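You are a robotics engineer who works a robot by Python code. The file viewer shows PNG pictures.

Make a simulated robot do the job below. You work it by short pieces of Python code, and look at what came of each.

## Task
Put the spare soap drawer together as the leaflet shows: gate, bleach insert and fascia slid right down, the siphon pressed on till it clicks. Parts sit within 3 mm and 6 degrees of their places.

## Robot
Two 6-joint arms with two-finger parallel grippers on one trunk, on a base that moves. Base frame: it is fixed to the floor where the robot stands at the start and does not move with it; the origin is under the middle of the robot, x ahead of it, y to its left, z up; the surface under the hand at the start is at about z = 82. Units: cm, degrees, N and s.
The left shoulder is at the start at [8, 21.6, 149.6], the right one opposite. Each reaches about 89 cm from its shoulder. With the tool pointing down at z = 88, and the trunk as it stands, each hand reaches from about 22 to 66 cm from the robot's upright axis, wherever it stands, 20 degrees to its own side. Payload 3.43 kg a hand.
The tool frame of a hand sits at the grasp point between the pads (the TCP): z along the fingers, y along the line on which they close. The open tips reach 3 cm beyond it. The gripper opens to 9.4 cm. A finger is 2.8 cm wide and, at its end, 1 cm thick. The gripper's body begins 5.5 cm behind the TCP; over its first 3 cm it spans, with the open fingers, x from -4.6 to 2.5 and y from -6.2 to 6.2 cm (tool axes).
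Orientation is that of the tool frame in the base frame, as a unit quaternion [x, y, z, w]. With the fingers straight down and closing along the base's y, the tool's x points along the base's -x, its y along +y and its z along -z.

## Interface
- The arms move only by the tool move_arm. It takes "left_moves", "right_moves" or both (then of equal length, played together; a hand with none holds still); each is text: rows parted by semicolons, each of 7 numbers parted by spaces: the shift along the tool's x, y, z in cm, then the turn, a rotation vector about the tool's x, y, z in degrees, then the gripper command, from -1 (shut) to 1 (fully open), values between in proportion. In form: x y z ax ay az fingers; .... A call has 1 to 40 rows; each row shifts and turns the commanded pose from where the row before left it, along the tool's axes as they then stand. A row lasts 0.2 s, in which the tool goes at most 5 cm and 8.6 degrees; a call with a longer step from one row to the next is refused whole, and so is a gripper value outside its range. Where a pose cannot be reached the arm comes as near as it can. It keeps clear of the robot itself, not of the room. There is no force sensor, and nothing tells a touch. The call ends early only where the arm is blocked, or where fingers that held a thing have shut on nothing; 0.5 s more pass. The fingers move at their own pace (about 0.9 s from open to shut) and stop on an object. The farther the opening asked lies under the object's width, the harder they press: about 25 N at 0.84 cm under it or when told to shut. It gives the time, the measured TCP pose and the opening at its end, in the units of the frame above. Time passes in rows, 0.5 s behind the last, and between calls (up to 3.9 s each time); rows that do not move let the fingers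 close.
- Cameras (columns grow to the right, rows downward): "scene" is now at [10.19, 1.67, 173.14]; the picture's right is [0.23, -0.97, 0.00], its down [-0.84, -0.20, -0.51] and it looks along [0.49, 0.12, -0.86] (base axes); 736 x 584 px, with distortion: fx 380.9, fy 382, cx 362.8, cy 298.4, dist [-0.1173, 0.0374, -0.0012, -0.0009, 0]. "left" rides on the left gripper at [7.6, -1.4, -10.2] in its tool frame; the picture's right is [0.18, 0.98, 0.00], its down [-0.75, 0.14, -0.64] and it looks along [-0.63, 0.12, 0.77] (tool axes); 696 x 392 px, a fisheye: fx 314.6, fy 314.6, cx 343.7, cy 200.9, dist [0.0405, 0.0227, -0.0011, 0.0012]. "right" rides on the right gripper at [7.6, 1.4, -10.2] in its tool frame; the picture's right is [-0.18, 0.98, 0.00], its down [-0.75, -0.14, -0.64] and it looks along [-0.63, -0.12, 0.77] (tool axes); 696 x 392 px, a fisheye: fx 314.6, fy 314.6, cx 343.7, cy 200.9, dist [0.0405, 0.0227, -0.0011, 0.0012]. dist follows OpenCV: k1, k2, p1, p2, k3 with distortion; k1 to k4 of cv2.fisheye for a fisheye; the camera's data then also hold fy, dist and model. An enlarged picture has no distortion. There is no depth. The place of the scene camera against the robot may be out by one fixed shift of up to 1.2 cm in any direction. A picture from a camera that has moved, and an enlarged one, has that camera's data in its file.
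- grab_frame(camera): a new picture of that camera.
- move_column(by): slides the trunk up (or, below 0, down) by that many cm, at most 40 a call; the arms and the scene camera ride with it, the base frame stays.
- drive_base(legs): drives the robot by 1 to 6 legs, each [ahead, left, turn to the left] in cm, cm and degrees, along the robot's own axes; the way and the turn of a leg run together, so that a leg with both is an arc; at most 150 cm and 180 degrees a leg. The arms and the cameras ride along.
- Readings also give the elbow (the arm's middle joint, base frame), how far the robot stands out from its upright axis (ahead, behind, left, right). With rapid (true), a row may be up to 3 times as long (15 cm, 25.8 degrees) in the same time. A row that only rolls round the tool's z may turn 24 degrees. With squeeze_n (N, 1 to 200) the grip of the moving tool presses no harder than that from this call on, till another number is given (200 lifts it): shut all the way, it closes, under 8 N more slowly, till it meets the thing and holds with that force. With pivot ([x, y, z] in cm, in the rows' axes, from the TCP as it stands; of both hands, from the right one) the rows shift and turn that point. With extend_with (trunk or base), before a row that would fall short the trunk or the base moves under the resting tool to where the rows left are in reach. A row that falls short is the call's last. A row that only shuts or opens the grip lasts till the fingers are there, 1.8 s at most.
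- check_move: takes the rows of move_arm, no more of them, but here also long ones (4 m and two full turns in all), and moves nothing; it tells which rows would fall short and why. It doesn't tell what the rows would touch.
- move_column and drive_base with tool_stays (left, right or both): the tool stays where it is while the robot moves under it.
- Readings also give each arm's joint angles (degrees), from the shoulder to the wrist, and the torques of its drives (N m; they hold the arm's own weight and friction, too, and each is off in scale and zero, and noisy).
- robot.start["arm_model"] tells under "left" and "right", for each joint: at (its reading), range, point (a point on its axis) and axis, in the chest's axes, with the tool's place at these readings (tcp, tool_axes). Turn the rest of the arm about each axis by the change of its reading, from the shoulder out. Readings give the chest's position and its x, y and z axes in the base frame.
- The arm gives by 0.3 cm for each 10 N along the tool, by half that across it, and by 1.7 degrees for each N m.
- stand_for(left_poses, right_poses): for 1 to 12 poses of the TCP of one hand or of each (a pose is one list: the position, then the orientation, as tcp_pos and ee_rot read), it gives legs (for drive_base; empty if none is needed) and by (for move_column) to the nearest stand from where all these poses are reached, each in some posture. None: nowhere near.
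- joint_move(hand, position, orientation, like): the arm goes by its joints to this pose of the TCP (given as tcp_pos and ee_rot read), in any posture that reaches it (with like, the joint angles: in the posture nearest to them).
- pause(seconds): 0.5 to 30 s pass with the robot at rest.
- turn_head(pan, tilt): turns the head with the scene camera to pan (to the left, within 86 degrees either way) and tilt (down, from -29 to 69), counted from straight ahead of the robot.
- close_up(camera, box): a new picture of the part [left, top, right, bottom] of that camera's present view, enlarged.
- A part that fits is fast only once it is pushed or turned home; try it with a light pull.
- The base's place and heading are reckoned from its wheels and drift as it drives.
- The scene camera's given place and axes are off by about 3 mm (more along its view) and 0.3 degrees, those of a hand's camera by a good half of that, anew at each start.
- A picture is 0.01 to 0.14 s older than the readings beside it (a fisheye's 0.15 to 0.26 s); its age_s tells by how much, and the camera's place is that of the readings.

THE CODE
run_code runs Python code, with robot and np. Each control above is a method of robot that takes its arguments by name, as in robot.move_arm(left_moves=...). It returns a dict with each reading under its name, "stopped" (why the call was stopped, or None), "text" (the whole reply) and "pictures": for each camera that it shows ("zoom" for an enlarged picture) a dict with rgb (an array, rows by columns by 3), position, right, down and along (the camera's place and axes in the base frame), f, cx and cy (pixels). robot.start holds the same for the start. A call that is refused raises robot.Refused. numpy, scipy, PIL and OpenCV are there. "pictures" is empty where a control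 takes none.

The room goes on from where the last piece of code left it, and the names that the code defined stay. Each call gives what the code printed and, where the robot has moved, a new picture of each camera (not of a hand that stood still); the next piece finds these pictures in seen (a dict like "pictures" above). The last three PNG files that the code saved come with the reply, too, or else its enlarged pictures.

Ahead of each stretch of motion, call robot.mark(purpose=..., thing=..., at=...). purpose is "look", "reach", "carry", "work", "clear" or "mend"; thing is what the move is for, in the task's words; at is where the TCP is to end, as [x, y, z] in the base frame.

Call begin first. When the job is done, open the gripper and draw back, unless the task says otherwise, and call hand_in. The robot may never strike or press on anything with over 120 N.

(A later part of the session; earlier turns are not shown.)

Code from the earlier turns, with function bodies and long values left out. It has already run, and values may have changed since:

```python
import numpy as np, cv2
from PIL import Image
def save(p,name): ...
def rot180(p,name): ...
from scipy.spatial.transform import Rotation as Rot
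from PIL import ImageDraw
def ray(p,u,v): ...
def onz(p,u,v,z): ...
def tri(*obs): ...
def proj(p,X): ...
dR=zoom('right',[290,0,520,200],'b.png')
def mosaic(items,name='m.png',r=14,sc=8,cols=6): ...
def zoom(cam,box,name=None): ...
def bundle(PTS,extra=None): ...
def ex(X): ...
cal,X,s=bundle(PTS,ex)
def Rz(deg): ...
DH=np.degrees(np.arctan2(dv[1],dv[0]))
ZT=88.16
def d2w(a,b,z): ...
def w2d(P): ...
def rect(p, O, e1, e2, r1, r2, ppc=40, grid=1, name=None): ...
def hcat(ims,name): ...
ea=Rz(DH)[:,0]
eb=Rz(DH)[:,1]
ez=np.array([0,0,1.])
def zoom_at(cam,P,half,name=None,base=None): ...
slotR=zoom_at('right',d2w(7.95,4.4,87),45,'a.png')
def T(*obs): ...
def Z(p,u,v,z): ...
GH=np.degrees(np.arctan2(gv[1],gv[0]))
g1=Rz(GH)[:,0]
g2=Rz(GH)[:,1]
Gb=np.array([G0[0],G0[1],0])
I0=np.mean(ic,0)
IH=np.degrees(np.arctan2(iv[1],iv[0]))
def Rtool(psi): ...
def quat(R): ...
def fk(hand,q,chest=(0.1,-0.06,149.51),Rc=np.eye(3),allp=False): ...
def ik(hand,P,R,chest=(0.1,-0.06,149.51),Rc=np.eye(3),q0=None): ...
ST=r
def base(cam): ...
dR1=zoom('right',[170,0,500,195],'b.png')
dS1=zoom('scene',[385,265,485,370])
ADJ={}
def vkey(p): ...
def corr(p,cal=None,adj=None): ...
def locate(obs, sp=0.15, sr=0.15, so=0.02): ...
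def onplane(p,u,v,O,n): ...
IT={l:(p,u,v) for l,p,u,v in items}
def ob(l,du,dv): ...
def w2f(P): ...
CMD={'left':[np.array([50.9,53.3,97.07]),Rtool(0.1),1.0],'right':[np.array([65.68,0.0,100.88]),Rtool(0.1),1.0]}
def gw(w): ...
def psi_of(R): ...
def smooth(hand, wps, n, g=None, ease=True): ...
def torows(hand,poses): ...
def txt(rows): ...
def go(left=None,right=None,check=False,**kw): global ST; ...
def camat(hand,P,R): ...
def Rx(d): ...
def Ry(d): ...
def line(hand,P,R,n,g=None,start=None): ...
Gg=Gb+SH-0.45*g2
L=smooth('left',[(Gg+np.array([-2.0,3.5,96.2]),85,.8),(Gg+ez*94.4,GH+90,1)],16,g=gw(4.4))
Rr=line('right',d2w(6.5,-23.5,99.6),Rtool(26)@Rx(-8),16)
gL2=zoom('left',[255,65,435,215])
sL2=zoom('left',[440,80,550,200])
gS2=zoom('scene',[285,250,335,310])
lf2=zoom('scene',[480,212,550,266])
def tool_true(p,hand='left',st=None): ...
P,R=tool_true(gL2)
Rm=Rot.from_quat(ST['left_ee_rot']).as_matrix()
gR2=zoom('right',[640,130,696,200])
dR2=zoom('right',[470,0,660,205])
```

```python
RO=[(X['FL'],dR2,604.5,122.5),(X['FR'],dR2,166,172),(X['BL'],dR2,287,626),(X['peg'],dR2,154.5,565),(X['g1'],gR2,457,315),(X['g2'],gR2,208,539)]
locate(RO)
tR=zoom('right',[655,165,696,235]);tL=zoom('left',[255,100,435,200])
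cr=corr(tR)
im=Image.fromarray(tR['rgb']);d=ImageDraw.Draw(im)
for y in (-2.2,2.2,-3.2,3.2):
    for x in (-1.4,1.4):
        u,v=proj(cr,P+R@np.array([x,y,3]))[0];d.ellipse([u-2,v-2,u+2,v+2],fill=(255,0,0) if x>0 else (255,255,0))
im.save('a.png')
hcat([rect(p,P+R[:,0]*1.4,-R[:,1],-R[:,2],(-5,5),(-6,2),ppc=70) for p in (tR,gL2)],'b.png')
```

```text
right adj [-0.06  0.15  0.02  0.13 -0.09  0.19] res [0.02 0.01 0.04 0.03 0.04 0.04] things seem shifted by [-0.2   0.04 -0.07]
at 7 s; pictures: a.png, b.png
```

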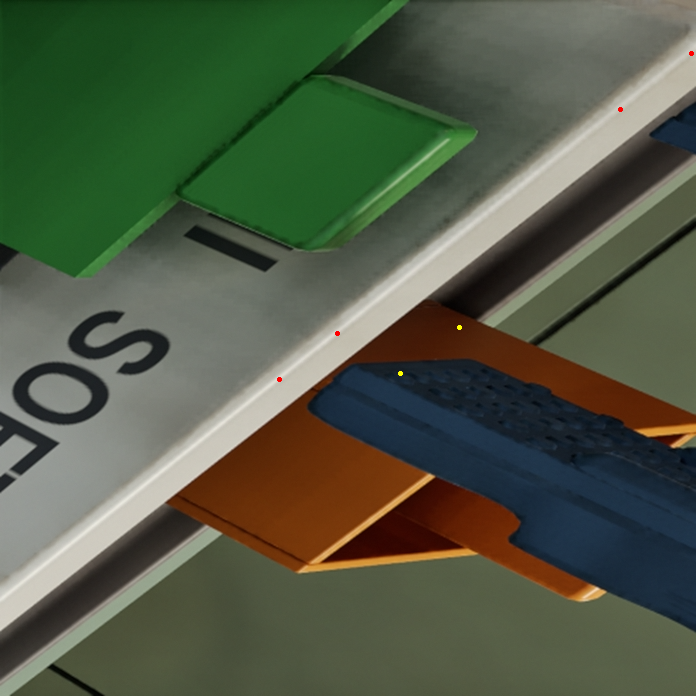

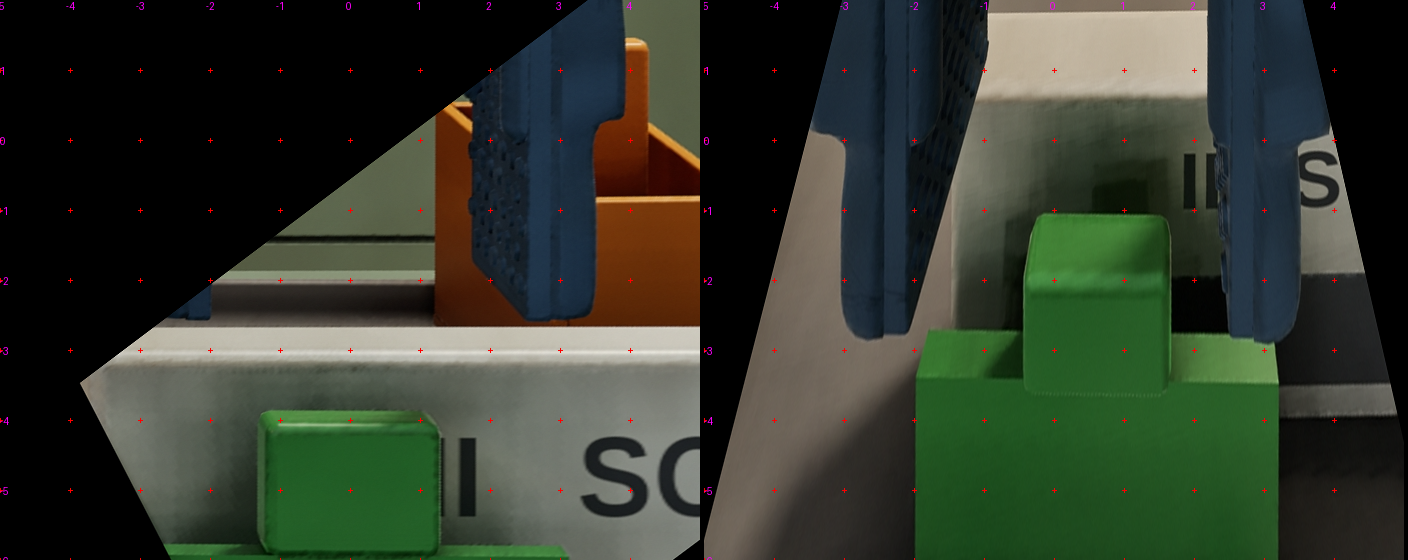

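```python
c1=T((tR,651,135),(gL2,538,343));c2=T((tR,352,365),(gL2,173,278));print(c1,c2,R.T@(c1[0]-P),R.T@(c2[0]-P))
Pg=Gg+0.15*g1+ez*91.1
robot.mark(purpose='reach',thing='gate',at=list(map(float,Pg)))
L=line('left',Pg,None,4);L.append((Pg,L[-1][1],-1))
go(L,squeeze_n=20)
gL3=zoom('left',[255,65,435,255],'a.png');gR3=zoom('right',[640,130,696,215],'b.png')
```

```text
(array([60.96, 29.38, 91.97]), [0.0, 0.0]) (array([65.43, 30.27, 91.96]), [0.01, 0.01]) [1.51 2.05 2.5 ] [ 1.53 -2.51  2.52]
left cmd [63.1  31.22 91.1 ] 101.46 err [-0.   -0.08  0.08] rot err [0.06 0.25 0.14] grip 2.51 q [4.2, 19.4, 0.0, 82.7, 0.0, -102.3, 97.2] tau [-0.14, 16.15, -0.1, 6.74, 0.03, -0.01, 0.1]
stopped None chest [7.97, 6.04, 141.46] t 9.8
at 10 s; pictures: scene, left, a.png, b.png
```

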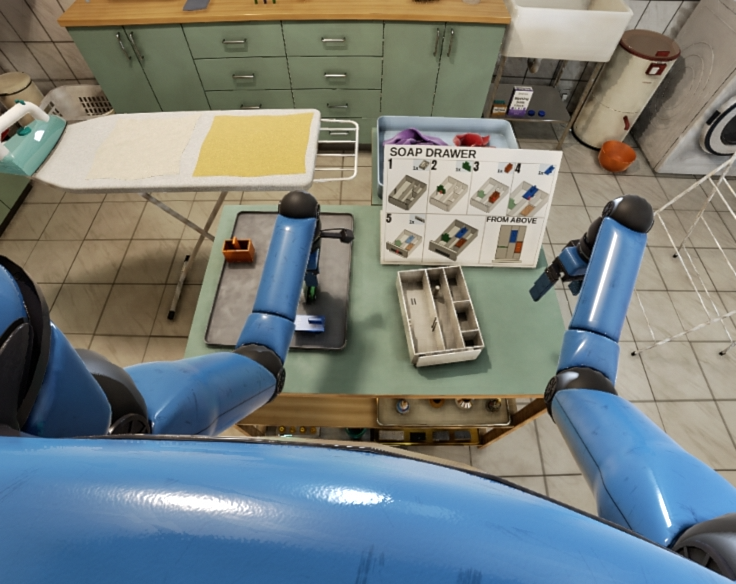

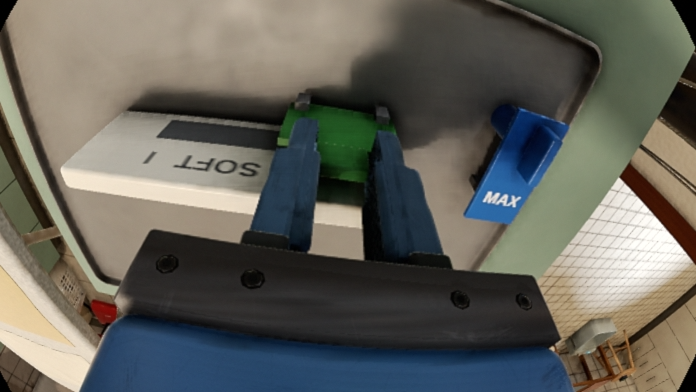

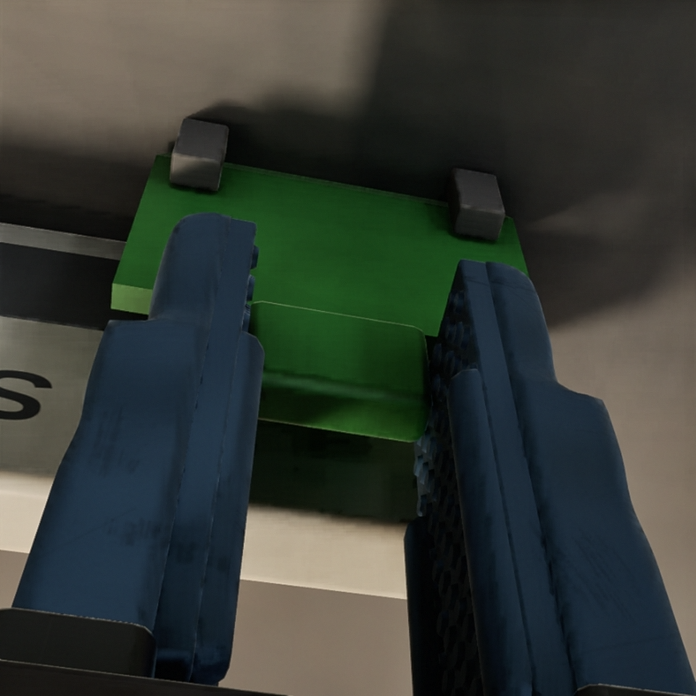

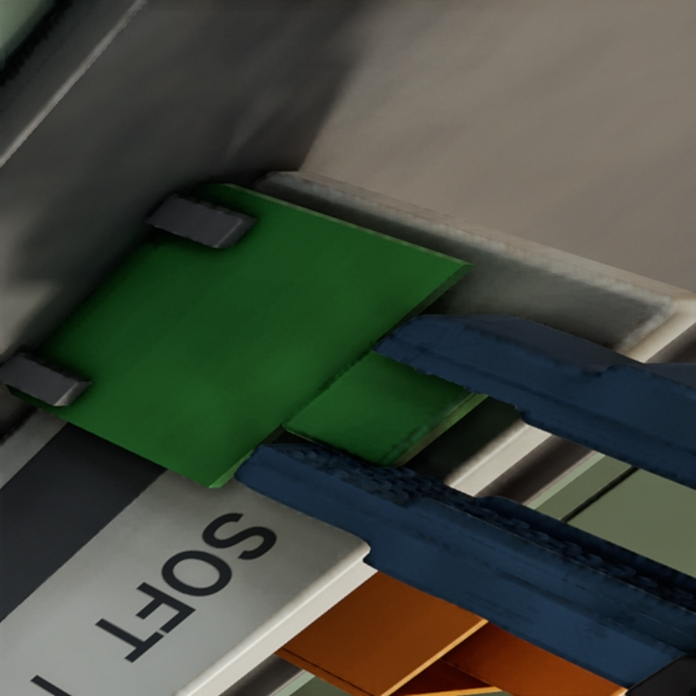

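```python
SH=np.array([0.0,0.0,0.0])
Ph=d2w(7.95-0.38,4.41,96.9)+SH
L=smooth('left',[(Pg+ez*2.4,GH+90,3),(Pg+ez*5.2-g2*3.2,GH+88,5.5),(Ph+np.array([1.6,9,0.7]),DH+33,13.5),(Ph+np.array([0.1,0.6,0.6]),DH+3,18.5),(Ph,DH,20)],21)
go(L,check=True)
robot.mark(purpose='carry',thing='gate',at=list(map(float,d2w(7.57,4.41,91.0))))
go(L)
def look3(Pc,hl=(255,45,435,225),hr=45,hs=28):
    a=zoom('left',list(hl));b=zoom_at('right',Pc,hr);c=zoom_at('scene',Pc,hs)
    save(a,'a.png');save(b,'b.png');save(c,'c.png');return a,b,c
hL,hR,hS=look3(d2w(7.95,4.4,89.5))
print([vkey(p) in ADJ for p in (hL,hR,hS)],hR['position'],dR2['position'],hS['position'],dS1['position'])
```

```text
left 21 max step 2.29 7.48
every row is in reach
left cmd [57.97  3.57 96.9 ] 20.31 err [-0.1   0.06 -0.04] rot err [-0.36  0.05  0.31] grip 2.51 q [-29.8, 22.7, 0.0, 88.3, 0.4, -110.9, 50.4] tau [-0.5, 17.07, -0.34, 6.51, -0.02, 0.13, 0.14]
stopped None chest [7.97, 6.03, 141.46] t 14.4
[False, False, False] [ 59.83 -26.27 109.9 ] [ 59.82 -26.29 109.91] [ 18.13   7.69 165.14] [ 18.11   7.7  165.15]
at 14 s; pictures: scene, left, a.png, b.png, c.png
```

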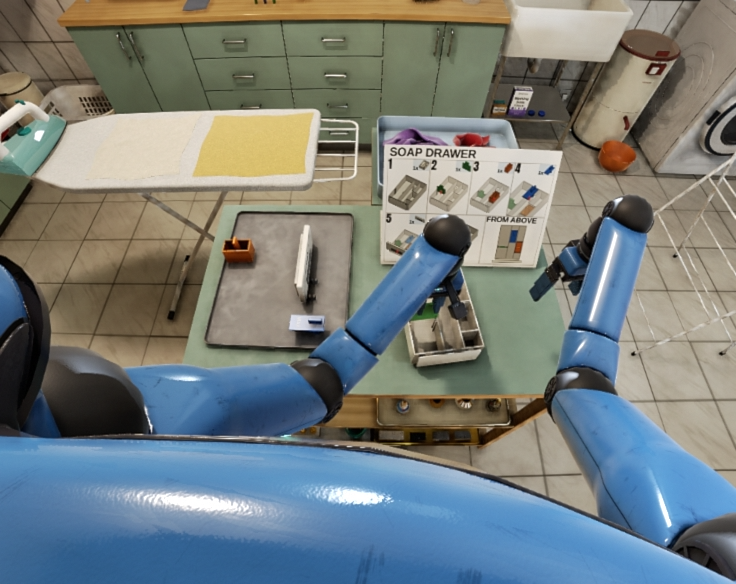

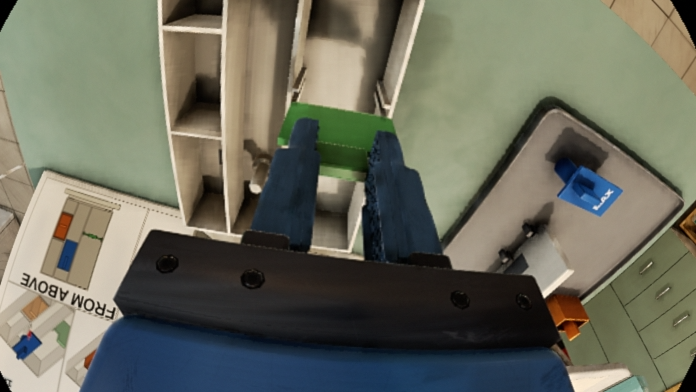

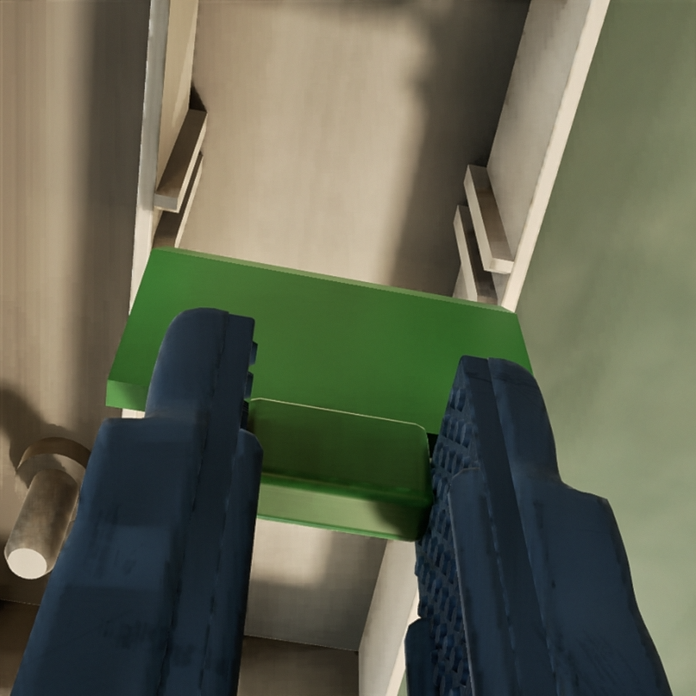

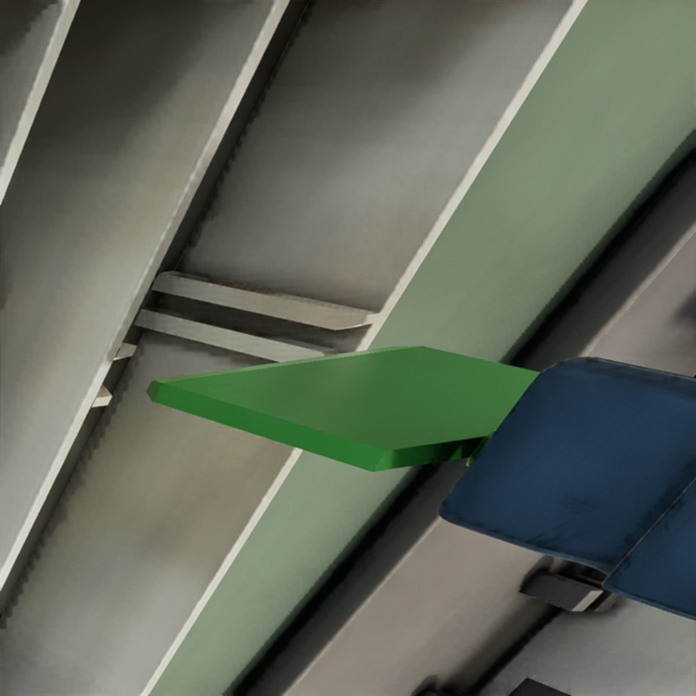

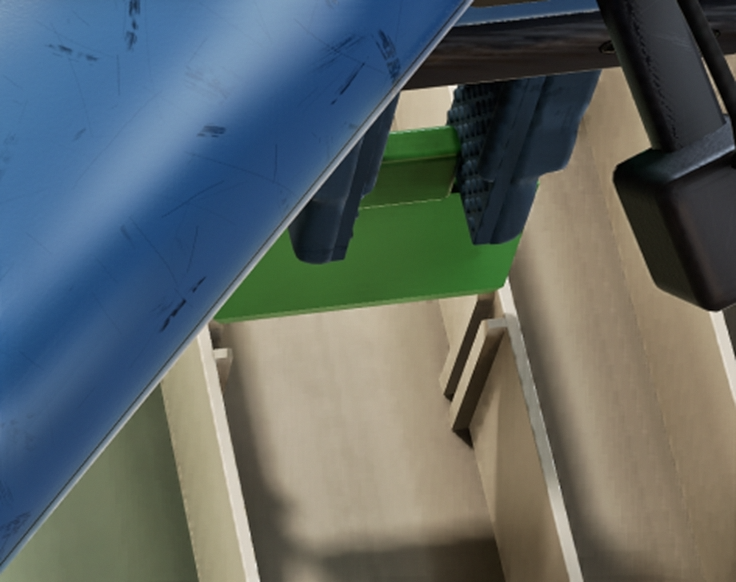

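```python
DF={}
for k,(u,v) in dict(LFf=(500,256),LFr=(504,271),LFfw=(526,241),LRf=(520,324),LRr=(524,338),LRrw=(548,323),RFf=(157,462),RFr=(162,475),RFfw=(135,477),RRf=(181,521),RRr=(186,533),RRrw=(165,546)).items():
    DF[k]=Z(slotR,u,v,ZT);print(k,w2d(DF[k]))
for k in ('FL','FR','BL','BR','peg'): DF[k]=X[k]
def mosaic(items,name='m.png',r=14,sc=8,cols=6):
    n=len(items);w=(2*r+1)*sc;cols=min(cols,n)
    im=Image.new('RGB',(cols*(w+4),((n+cols-1)//cols)*(w+4)))
    for i,(lab,p,u,v) in enumerate(items):
        M=np.array([[1/sc,0,u-(w/2-.5)/sc],[0,1/sc,v-(w/2-.5)/sc]])
        c=cv2.warpAffine(p['rgb'],M,(w,w),flags=cv2.INTER_CUBIC|cv2.WARP_INVERSE_MAP)
        c=c.astype(float);lo,hi=c.min(),c.max();c=((c-lo)/(hi-lo+1e-6)*255).astype(np.uint8)
        t=Image.fromarray(c);d=ImageDraw.Draw(t);m=w/2-.5
        for a,b in ((-16,-4),(4,16)):
            d.line([m+a,m,m+b,m],fill=(255,0,0));d.line([m,m+a,m,m+b],fill=(255,0,0))
        d.rectangle([0,0,130,13],fill=(0,0,0));d.text((2,1),f'{lab} {u:.0f},{v:.0f}',fill=(255,255,255))
        im.paste(t,((i%cols)*(w+4),(i//cols)*(w+4)))
    im.save(name)
dR3=zoom('right',[470,0,660,205]);print(dR3['cx'],dR2['cx'],dR3['cy'],dR2['cy'])
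print('shift of right picture',cv2.phaseCorrelate(dR2['rgb'][60:300,60:400].mean(2),dR3['rgb'][60:300,60:400].mean(2)))
it=[('LFf',hL,493,259),('LFr',hL,491,271),('LFfw',hL,514,262),('RFf',hL,179,197),('RFr',hL,178,210),('RFfw',hL,156,194),('peg',hL,28,563),
('LFf',hR,368,316),('RFf',hR,138,344),('RRr',hR,108,405),('RRf',hR,113,396),('LFf',hS,232,358),('RFf',hS,487,328),('RFr',hS,485,320),
('gTRf',hL,107,379),('gTRf',hR,390,452),('gTRb',hL,106,406),('gTRb',hR,374,471),('gBRf',hL,155,251),('gBRf',hR,159,385),('gBRf',hS,503,287),('gBLf',hL,516,314),('gBLf',hR,420,347)]
mosaic(it)
```

```text
LFf [ 7.28  7.23 88.16]
LFr [ 7.52  7.23 88.16]
LFfw [ 7.29  7.63 88.16]
LRf [ 8.38  7.26 88.16]
LRr [ 8.61  7.26 88.16]
LRrw [ 8.59  7.64 88.16]
RFf [ 7.29  1.57 88.16]
RFr [ 7.52  1.57 88.16]
RFfw [ 7.32  1.17 88.16]
RRf [ 8.37  1.57 88.16]
RRr [ 8.59  1.57 88.16]
RRrw [ 8.6   1.19 88.16]
-237.3 -237.3 639.0 639.0
shift of right picture ((-0.29697090907322377, -1.4201048021285203), 0.7100341076178022)
at 14 s; pictures: m.png
```

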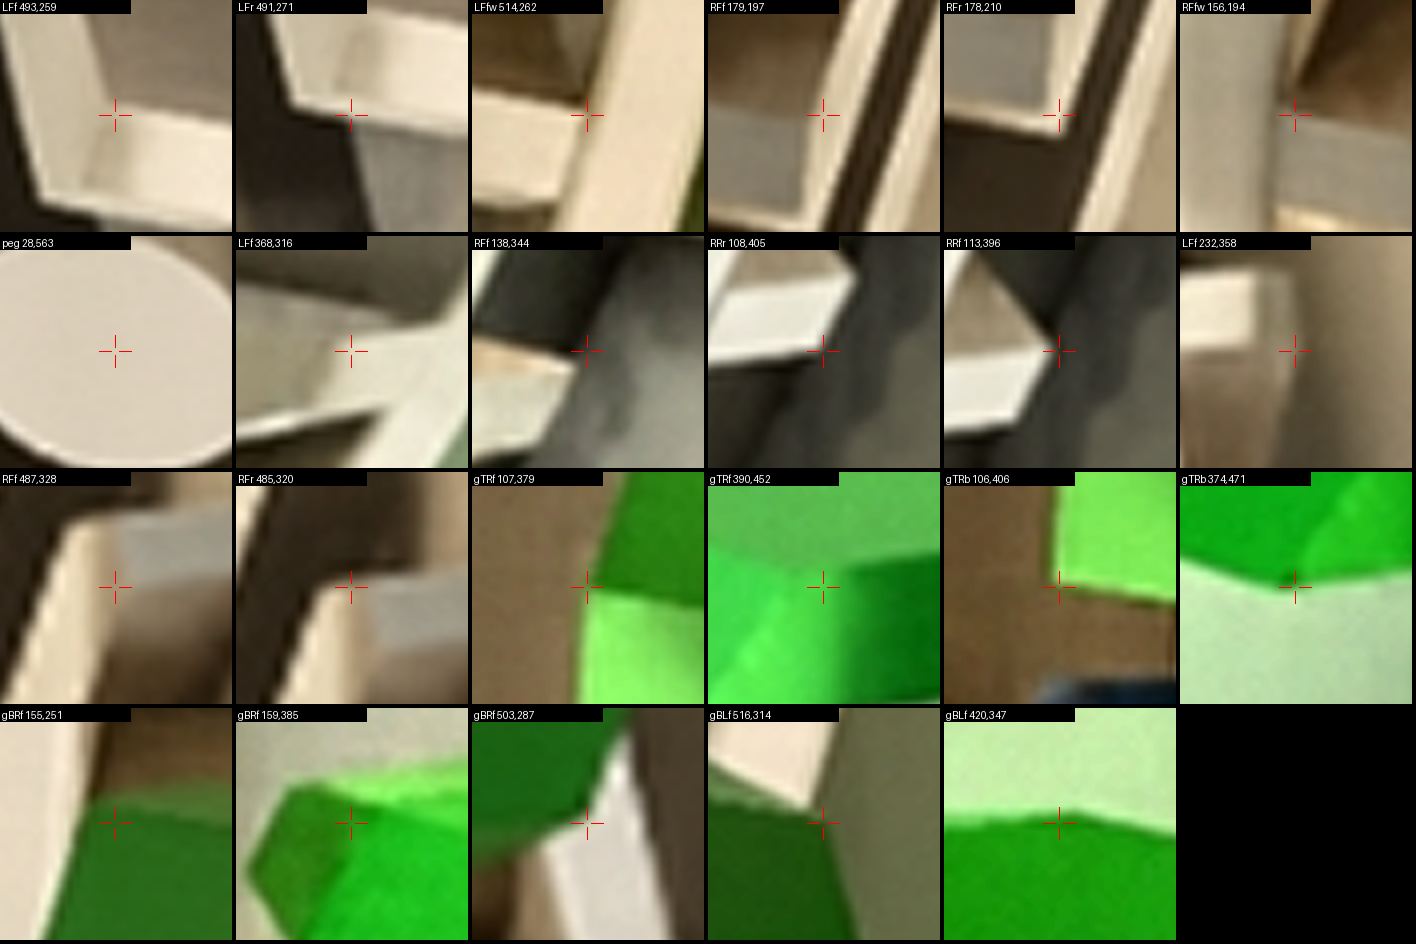

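```python
for k,(a,b) in dict(LFf=(7.29,7.24),LFr=(7.52,7.24),LFfw=(7.29,7.635),LRf=(8.37,7.24),LRr=(8.6,7.24),LRrw=(8.6,7.635),RFf=(7.29,1.57),RFr=(7.52,1.57),RFfw=(7.29,1.175),RRf=(8.37,1.57),RRr=(8.6,1.57),RRrw=(8.6,1.175)).items(): DF[k]=d2w(a,b,ZT)
locate([(DF['LFf'],hL,492.5,257.7),(DF['LFr'],hL,489,270.5),(DF['LFfw'],hL,514,261.5),(DF['RFf'],hL,178,198.3),(DF['RFr'],hL,176.5,211),(DF['RFfw'],hL,154.5,194.5),(DF['peg'],hL,27.3,563)])
locate([(DF['LFf'],hR,367,314.5),(DF['RFf'],hR,136.7,346.5),(DF['RRr'],hR,107.3,405),(DF['RRf'],hR,112.2,395.7),(X['FL'],dR3,604.2,121.1),(X['FR'],dR3,165.7,170.6),(X['BL'],dR3,286.7,624.8),(X['peg'],dR3,154.2,563.8)])
locate([(DF['LFf'],hS,227.5,357),(DF['RFf'],hS,488.5,328.3),(DF['RFr'],hS,486.5,319),(DF['LFr'],hS,227,348)])
for nm,o in dict(TRf=[(hL,107.3,379),(hR,391,449.5)],TRb=[(hL,105.3,405.7),(hR,373.5,471.5)],BRf=[(hL,152,248),(hR,163,383),(hS,503,285)],BLf=[(hL,516,313),(hR,422,345.5)]).items():
    x,r=T(*o);print(nm,w2d(x),r)
P,R=tool_true(hL);print(w2d(P),psi_of(R)-DH,w2d(CMD['left'][0]))
```

```text
left adj [ 0.1   0.15  0.02 -0.07  0.01  0.03] res [0.   0.01 0.01 0.   0.   0.01 0.  ] things seem shifted by [-0.07 -0.17 -0.09]
right adj [-0.05  0.21 -0.02  0.04 -0.09  0.04] res [0.05 0.01 0.01 0.02 0.05 0.02 0.02 0.03] things seem shifted by [-0.19  0.05 -0.12]
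scene adj [ 0.1  -0.01  0.26  0.03  0.    0.02] res [0.05 0.03 0.04 0.02] things seem shifted by [-0.19  0.06  0.21]
TRf [ 7.74  1.35 93.97] [0.01, 0.01]
TRb [ 8.17  1.34 93.94] [0.01, 0.01]
BRf [ 7.74  1.32 89.35] [0.02, 0.01, 0.03]
BLf [ 7.74  7.67 89.3 ] [0.01, 0.01]
[ 7.62  4.63 96.95] 0.297509165685927 [ 7.57  4.41 96.9 ]
at 14 s; pictures: none, as the robot has not moved
```

```python
def descend(d,zs,g=None):
    P0,Rc,g0=CMD['left'];return [(P0+np.array(d)-ez*z,Rc,g0 if g is None else g) for z in zs]
L=descend(-0.1*eb,[0.3,0.7,1.2,1.8,2.7,3.7,4.7,5.5,6.0,6.2])
robot.mark(purpose='work',thing='gate',at=list(map(float,L[-1][0])))
go(L)
hL,hR,hS=look3(d2w(7.95,4.4,88.5))
```

```text
left cmd [58.01  3.47 90.7 ] 20.31 err [-0.2  -0.16  0.42] rot err [-0.07 -0.25  0.2 ] grip 2.51 q [-30.0, 21.1, 0.0, 79.9, 0.0, -100.8, 50.4] tau [0.6, 12.28, -0.56, 4.94, -0.22, 0.04, 0.08]
stopped None chest [7.83, 5.87, 141.49] t 16.5
at 17 s; pictures: scene, left, a.png, b.png, c.png
```

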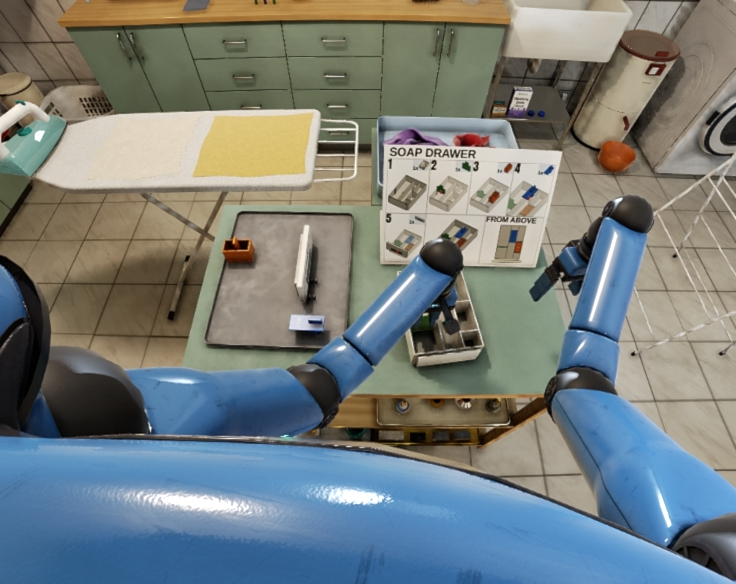

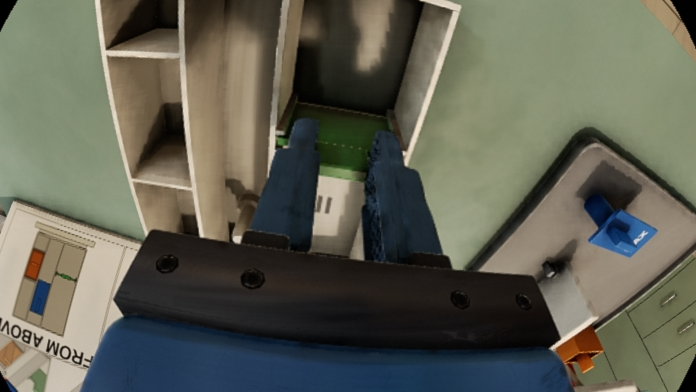

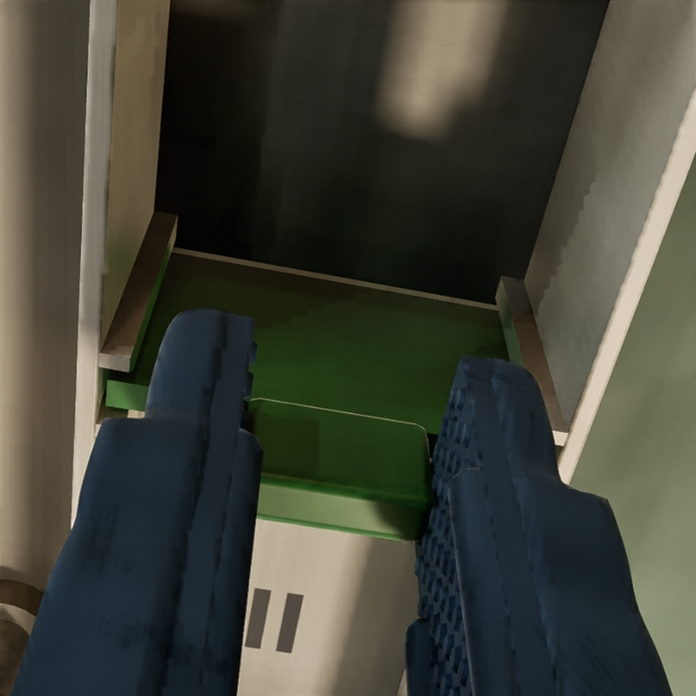

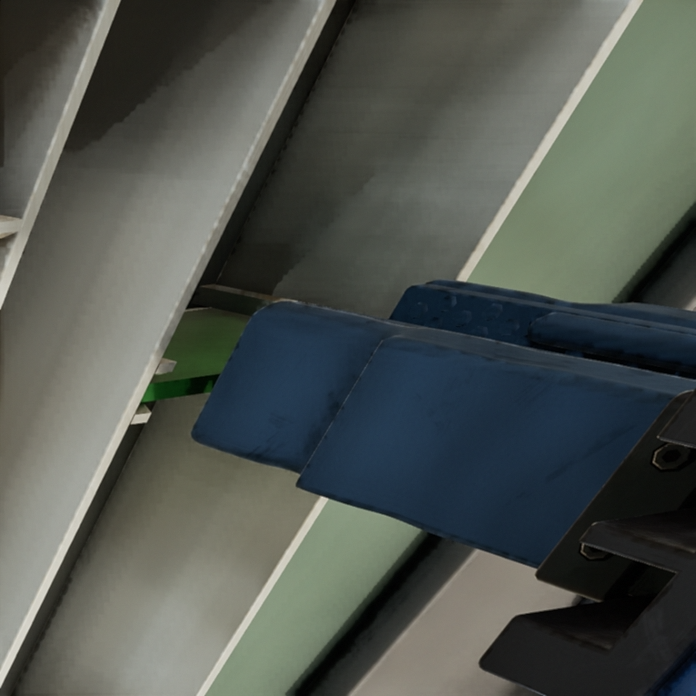

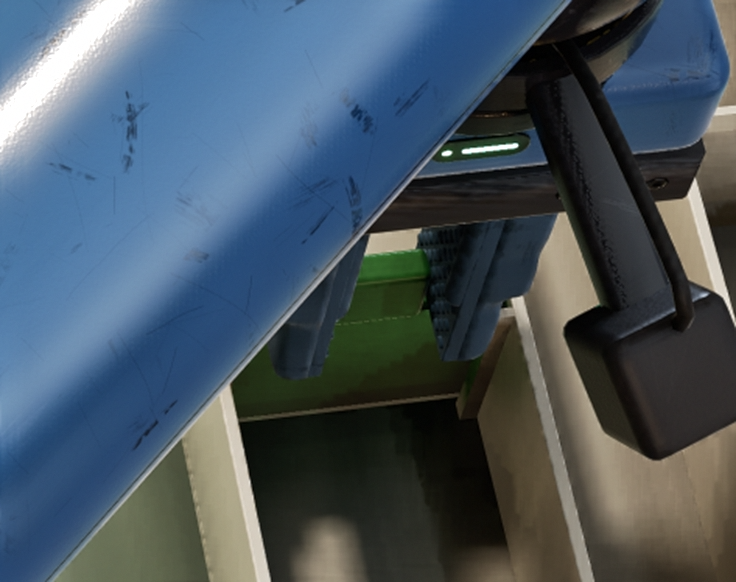

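```python
locate([(DF['RFf'],hL,130,357),(DF['RFr'],hL,128,372.5),(DF['RFfw'],hL,101,352),(DF['LFfw'],hL,568,433),(d2w(7.29,1.57,82.95),hL,179,215),(d2w(7.29,7.24,82.95),hL,502,276)])
locate([(DF['RFf'],hR,176.5,363.5),(DF['RRr'],hR,147,422),(DF['RRf'],hR,152,412.5)])
for a,(u,v) in ((7.74,(107.3,379)),(8.16,(105.3,405.7))): print(w2d(onplane(hL,u,v,d2w(a,0,0),ea)))
P2,R2=tool_true(hL);print(w2d(P2),'drop',P[2]-P2[2],'-> top',93.96-(P[2]-P2[2]))
print('tip corner',w2d(T((hL,254,317),(hR,279,299))[0]))
```

```text
left adj [ 0.23  0.31  0.1   0.09 -0.02 -0.09] res [0.01 0.02 0.01 0.01 0.02 0.02] things seem shifted by [-0.12 -0.33 -0.11]
right adj [-0.    0.11 -0.02 -0.05  0.    0.05] res [0.02 0.02 0.  ] things seem shifted by [-0.11 -0.02 -0.1 ]
[ 7.74  1.26 88.03]
[ 8.16  1.26 88.03]
[ 7.57  4.5  91.23] drop 5.719969754865261 -> top 88.24003024513473
tip corner [ 6.21  3.09 88.38]
at 17 s; pictures: none, as the robot has not moved
```

```python
P0,Rc,_=CMD['left'];Pr=P0+ez*0.3
robot.mark(purpose='clear',thing='gate',at=list(map(float,Pr+ez*3)))
go([(Pr,Rc,-1),(Pr,Rc,gw(3.5))])
Pi=np.array([I0[0],I0[1],90.95])
L=smooth('left',[(Pr+ez*2.6,DH,2),(Pr+np.array([1.0,5,5.3]),DH,4),(Pi+np.array([-1.3,-6,5.5]),IH-90,14.5),(Pi+ez*3,IH-90,17.5),(Pi,IH-90,20)],22)
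go(L,check=True)
robot.mark(purpose='reach',thing='bleach insert',at=list(map(float,Pi)))
go(L)
iL2=zoom('left',[240,35,450,245],'a.png')
gR4=zoom_at('right',d2w(7.95,4.4,88.5),45,'b.png');dS4=zoom('scene',[385,265,485,370],'c.png')
```

```text
left cmd [58.01  3.47 91.  ] 20.31 err [-0.07  0.22  0.12] rot err [-0.09 -0.13  0.2 ] grip 3.52 q [-29.9, 21.0, 0.0, 80.2, 0.0, -101.0, 50.4] tau [0.36, 16.1, -0.36, 7.02, 0.08, 0.0, 0.14]
stopped None chest [8.04, 6.01, 141.55] t 17.4
left 22 max step 4.29 0.83
every row is in reach
left cmd [68.72 53.79 90.95] 14.33 err [-0.08  0.03  0.08] rot err [-0.14  0.21  0.03] grip 3.52 q [26.3, 43.3, 0.0, 42.0, 0.0, -85.5, -12.0] tau [-0.12, 21.67, -0.42, 6.7, -0.01, 0.02, 0.17]
stopped None chest [8.06, 6.01, 141.56] t 22.1
at 22 s; pictures: scene, left, a.png, b.png, c.png
```

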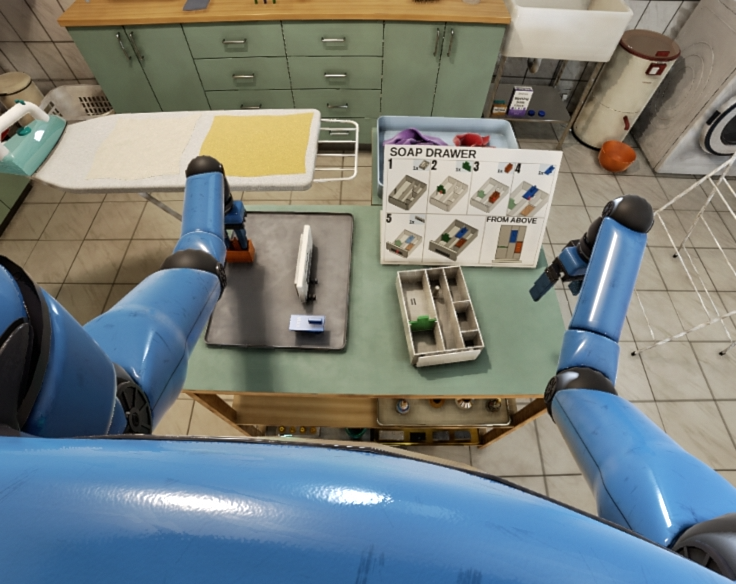

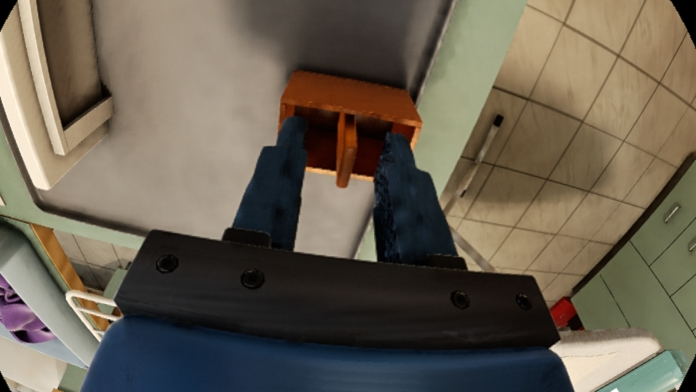

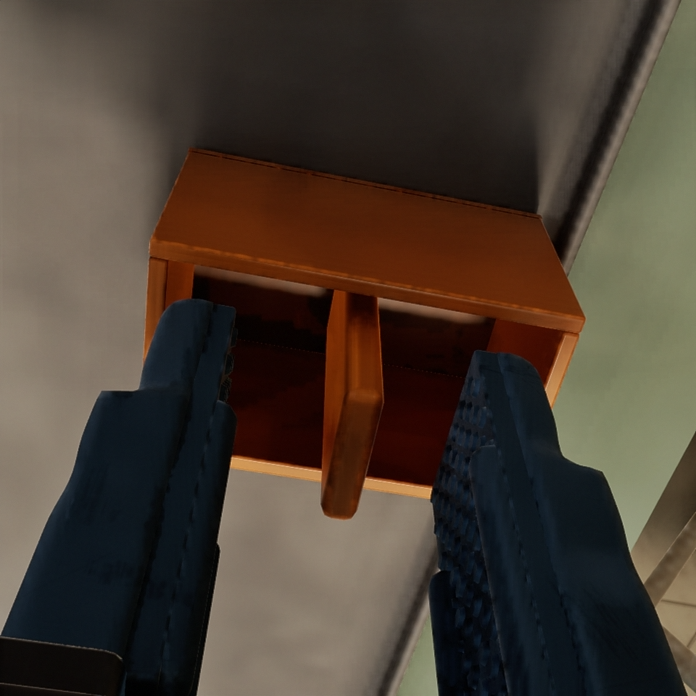

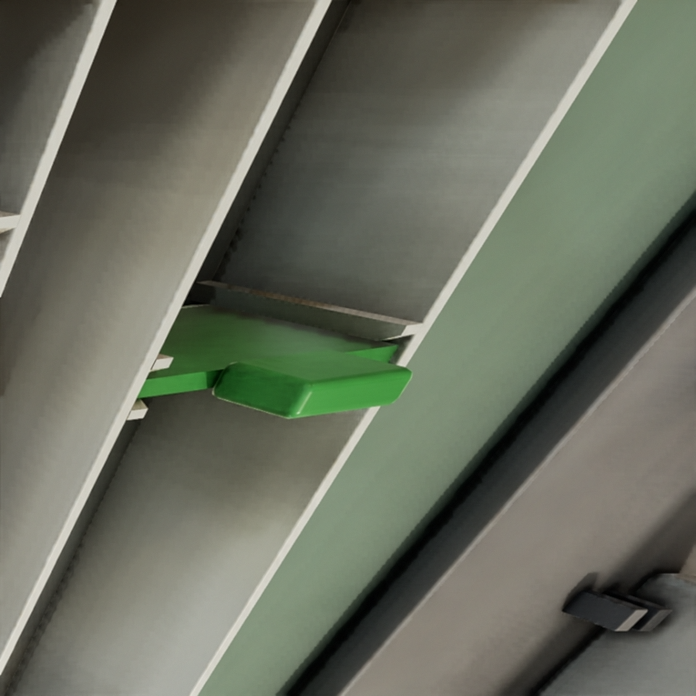

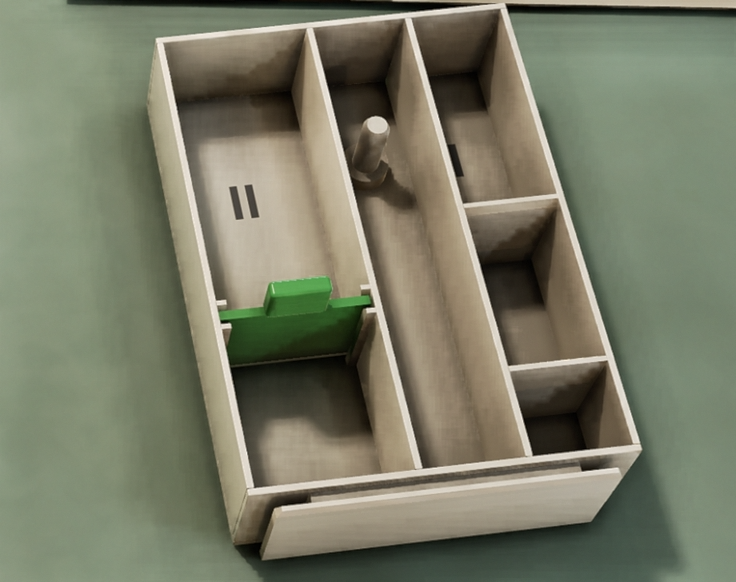

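```python
P0,Rc,_=CMD['left']
go([(P0,Rc,-1)],squeeze_n=20)
iL3=zoom('left',[240,35,450,245],'a.png')
Ph=d2w(7.95,-5.62,96.85)
L=smooth('left',[(P0+ez*3,IH-90,2),(P0+np.array([-0.3,-4,8.0]),IH-98,5),(np.array([67.3,40,99.6]),IH-112,8),(Ph+np.array([1.2,9,2.7]),DH-80,17.5),(Ph+np.array([0.1,0.8,1.6]),DH-89.5,21),(Ph,DH-90,23)],24)
go(L,check=True)
```

```text
left cmd [68.72 53.79 90.95] 14.33 err [-0.07 -0.    0.09] rot err [-0.03  0.23  0.03] grip 0.48 q [26.3, 43.5, 0.0, 41.7, 0.0, -85.4, -11.9] tau [0.17, 22.23, -0.49, 6.43, 0.01, -0.08, 0.05]
stopped None chest [8.02, 5.98, 141.56] t 23.5
left 24 max step 4.39 6.34
every row is in reach
at 24 s; pictures: scene, left, a.png
```

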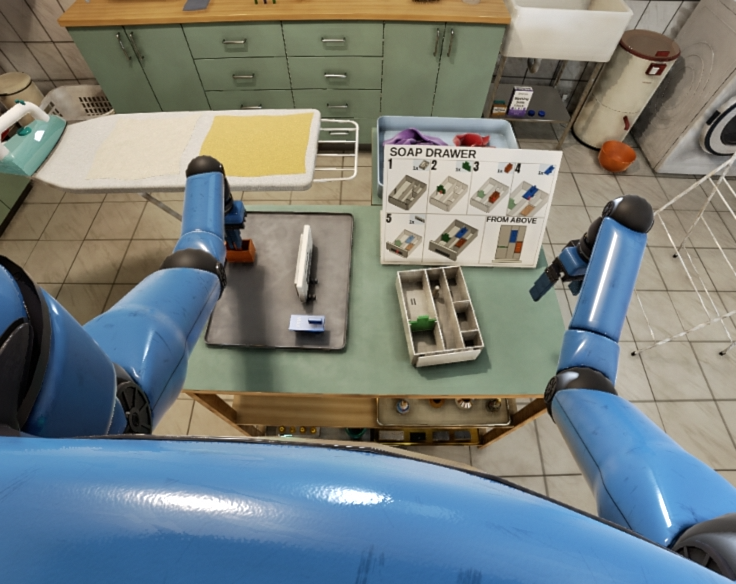

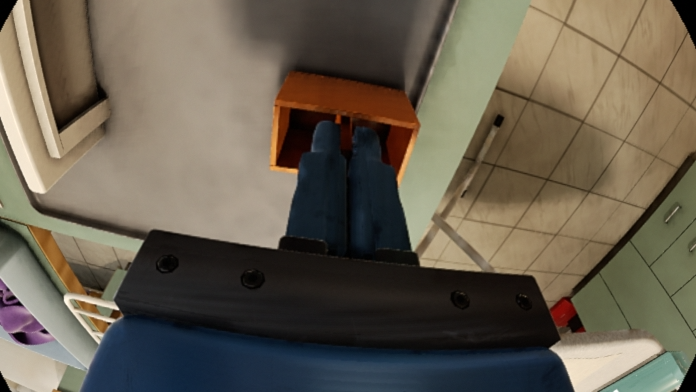

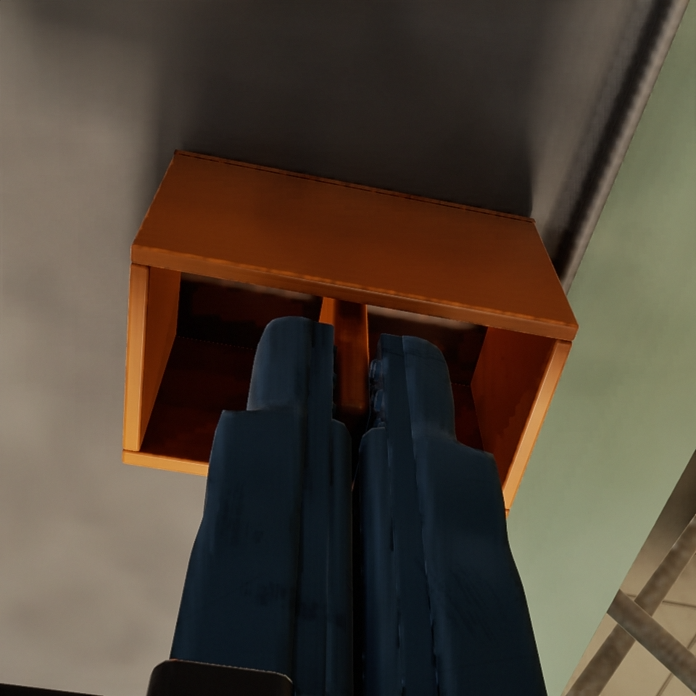

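```python
robot.mark(purpose='carry',thing='bleach insert',at=list(map(float,d2w(7.95,-5.62,90.8))))
go(L)
hL,hR,hS=look3(d2w(7.95,-5.62,90),hl=(240,35,450,245),hr=60,hs=30)
```

```text
left cmd [61.81 -5.71 96.85] -69.69 err [-0.11 -0.06  0.  ] rot err [0.07 0.09 0.31] grip 0.48 q [-36.2, 37.1, 0.0, 64.1, 0.0, -101.3, -33.3] tau [0.36, 21.07, -0.13, 7.44, 0.02, -0.12, 0.13]
stopped None chest [8.05, 5.98, 141.56] t 28.8
at 29 s; pictures: scene, left, a.png, b.png, c.png
```

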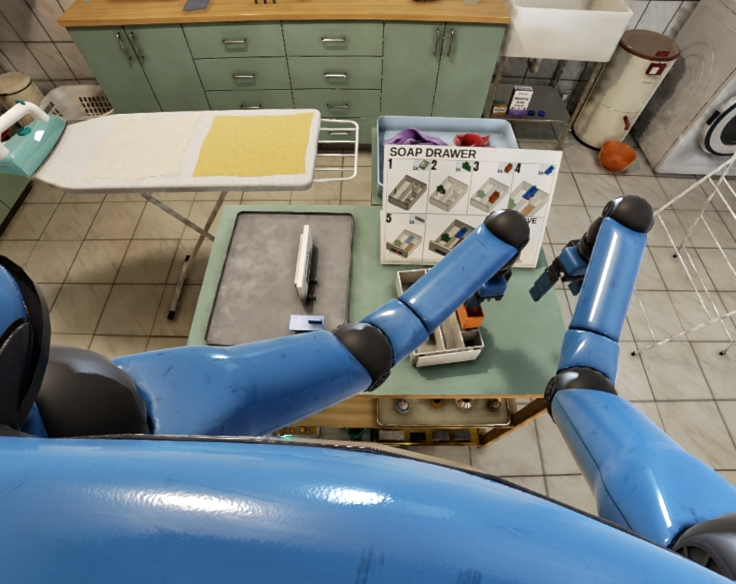

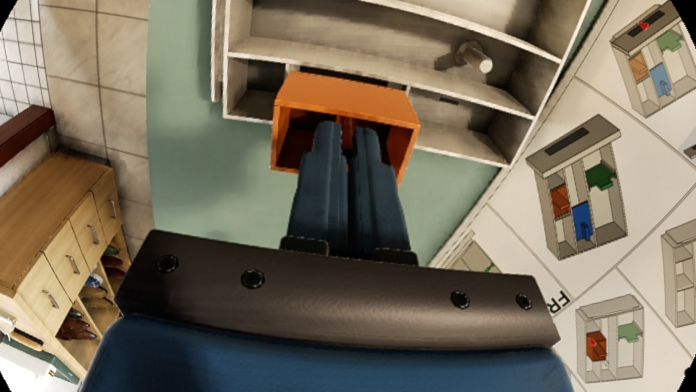

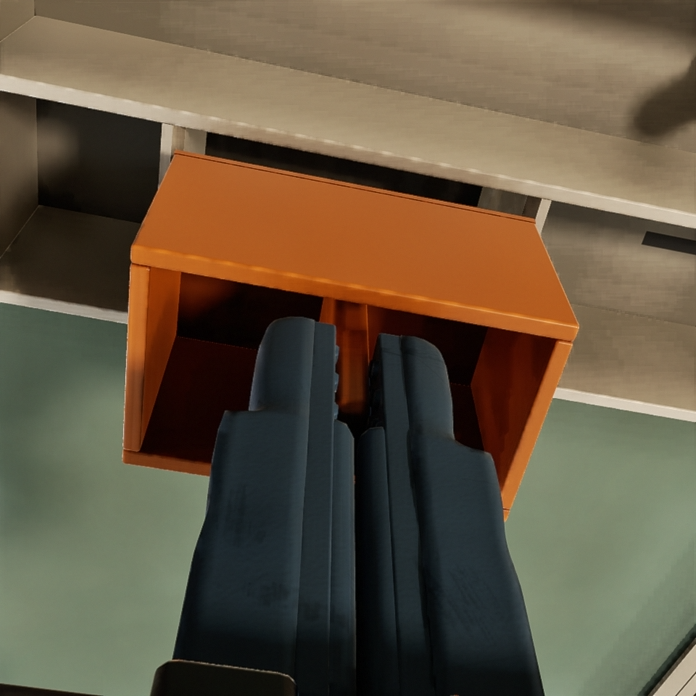

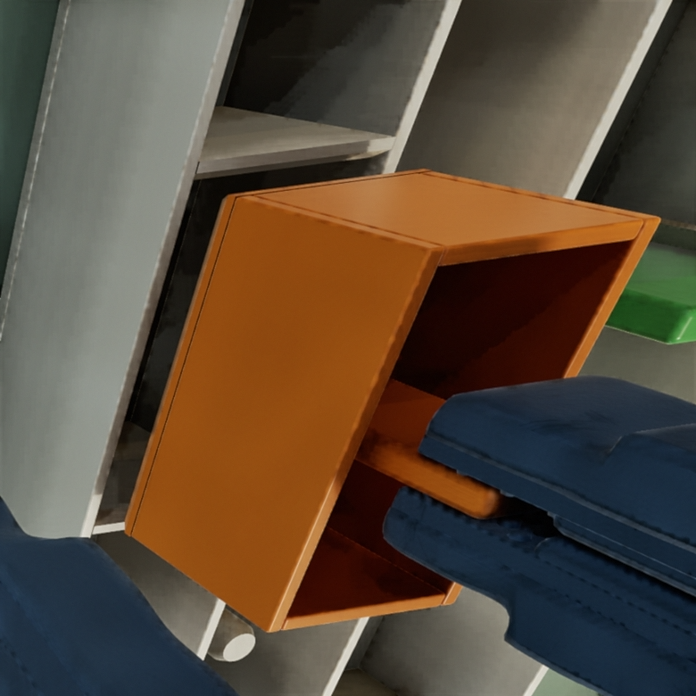

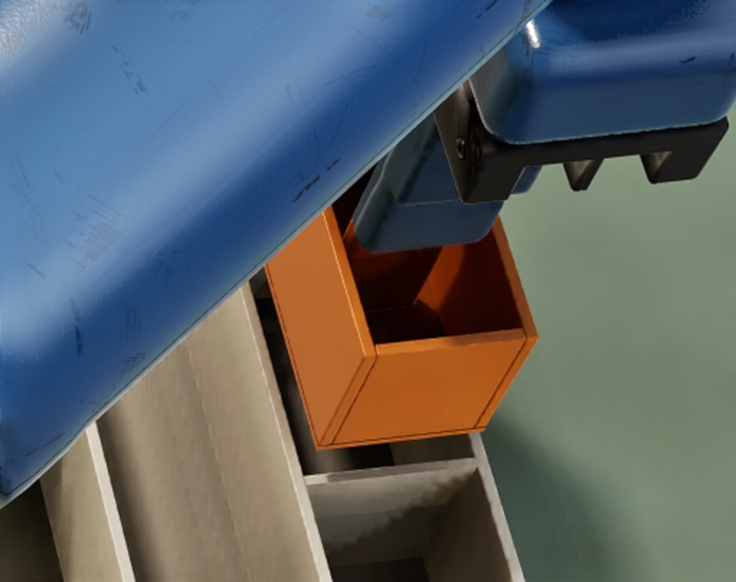

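```python
hcat([rect(p,d2w(0,0,ZT),-eb,ea,(-1.5,8.5),(3.5,12.5),ppc=70) for p in (dR,dR1)],'n.png')
wL=zoom('left',[200,0,560,190]);wR=zoom('right',[470,0,660,205]);wS=zoom('scene',[400,300,490,372])
DF.update(PFl=d2w(4.0,-3.575,ZT),PFr=d2w(4.0,-7.635,ZT),PRl=d2w(11.9,-3.575,ZT),PRr=d2w(11.9,-7.635,ZT),M1=d2w(.3,-3.575,ZT),M2=d2w(.3,1.175,ZT))
def ask(lst,r=14,sc=8,extra=()):
    global IT
    it=[]
    for nm,p,keys in lst:
        for k in keys:
            u,v=proj(corr(p),DF[k])[0];it.append((f'{k}/{nm}',p,round(u),round(v)))
    it+=list(extra)
    IT={l:(p,u,v) for l,p,u,v in it};mosaic(it,r=r,sc=sc)
def ob(l,du,dv): 
    p,u,v=IT[l];return (DF[l.split('/')[0]],p,u+du,v+dv)
def px(l,du=0,dv=0):
    p,u,v=IT[l];return (p,u+du,v+dv)
locate([(DF['PFl'],hL,163,122),(DF['PRl'],hL,551,200)]);locate([(DF['PFl'],hR,395,136),(DF['PFr'],hR,199,163),(DF['peg'],hR,239,647)]);locate([(DF['PFl'],hS,307,486),(DF['PFr'],hS,477,467)])
ask([('hL',hL,['PFl','PRl']),('wL',wL,['FR','BR','peg','M1']),('hR',hR,['PFl','PFr','PRr','peg']),('wR',wR,['FL','FR']),('hS',hS,['PFl','PFr']),('wS',wS,['FL','FR'])],
 extra=[('tFL/L',hL,131,247),('tFL/R',hR,661,217),('tFL/S',hS,365,360),('tFR/L',hL,122,463),('tFR/R',hR,428,248),('tFR/S',hS,538,339),('tRL/L',hL,579,326),('tRR/R',hR,269,633),('bFL/L',hL,176,150),('bFL/R',hR,425,169),('bFL/S',hS,317,450),('bFR/R',hR,224,197),('bFR/S',hS,486,431),('bRL/L',hL,534,218)])
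```

```text
left adj [ 0.    0.12 -0.13 -0.02  0.01 -0.02] res [0.01 0.01] things seem shifted by [-0.01  0.01 -0.18]
right adj [ 0.08  0.18  0.    0.03 -0.2   0.24] res [0.01 0.02 0.02] things seem shifted by [-0.21 -0.08 -0.11]
scene adj [ 0.   -0.03 -0.01  0.05  0.01 -0.01] res [0.01 0.01] things seem shifted by [-0.09  0.   -0.07]
at 29 s; pictures: n.png, m.png
```

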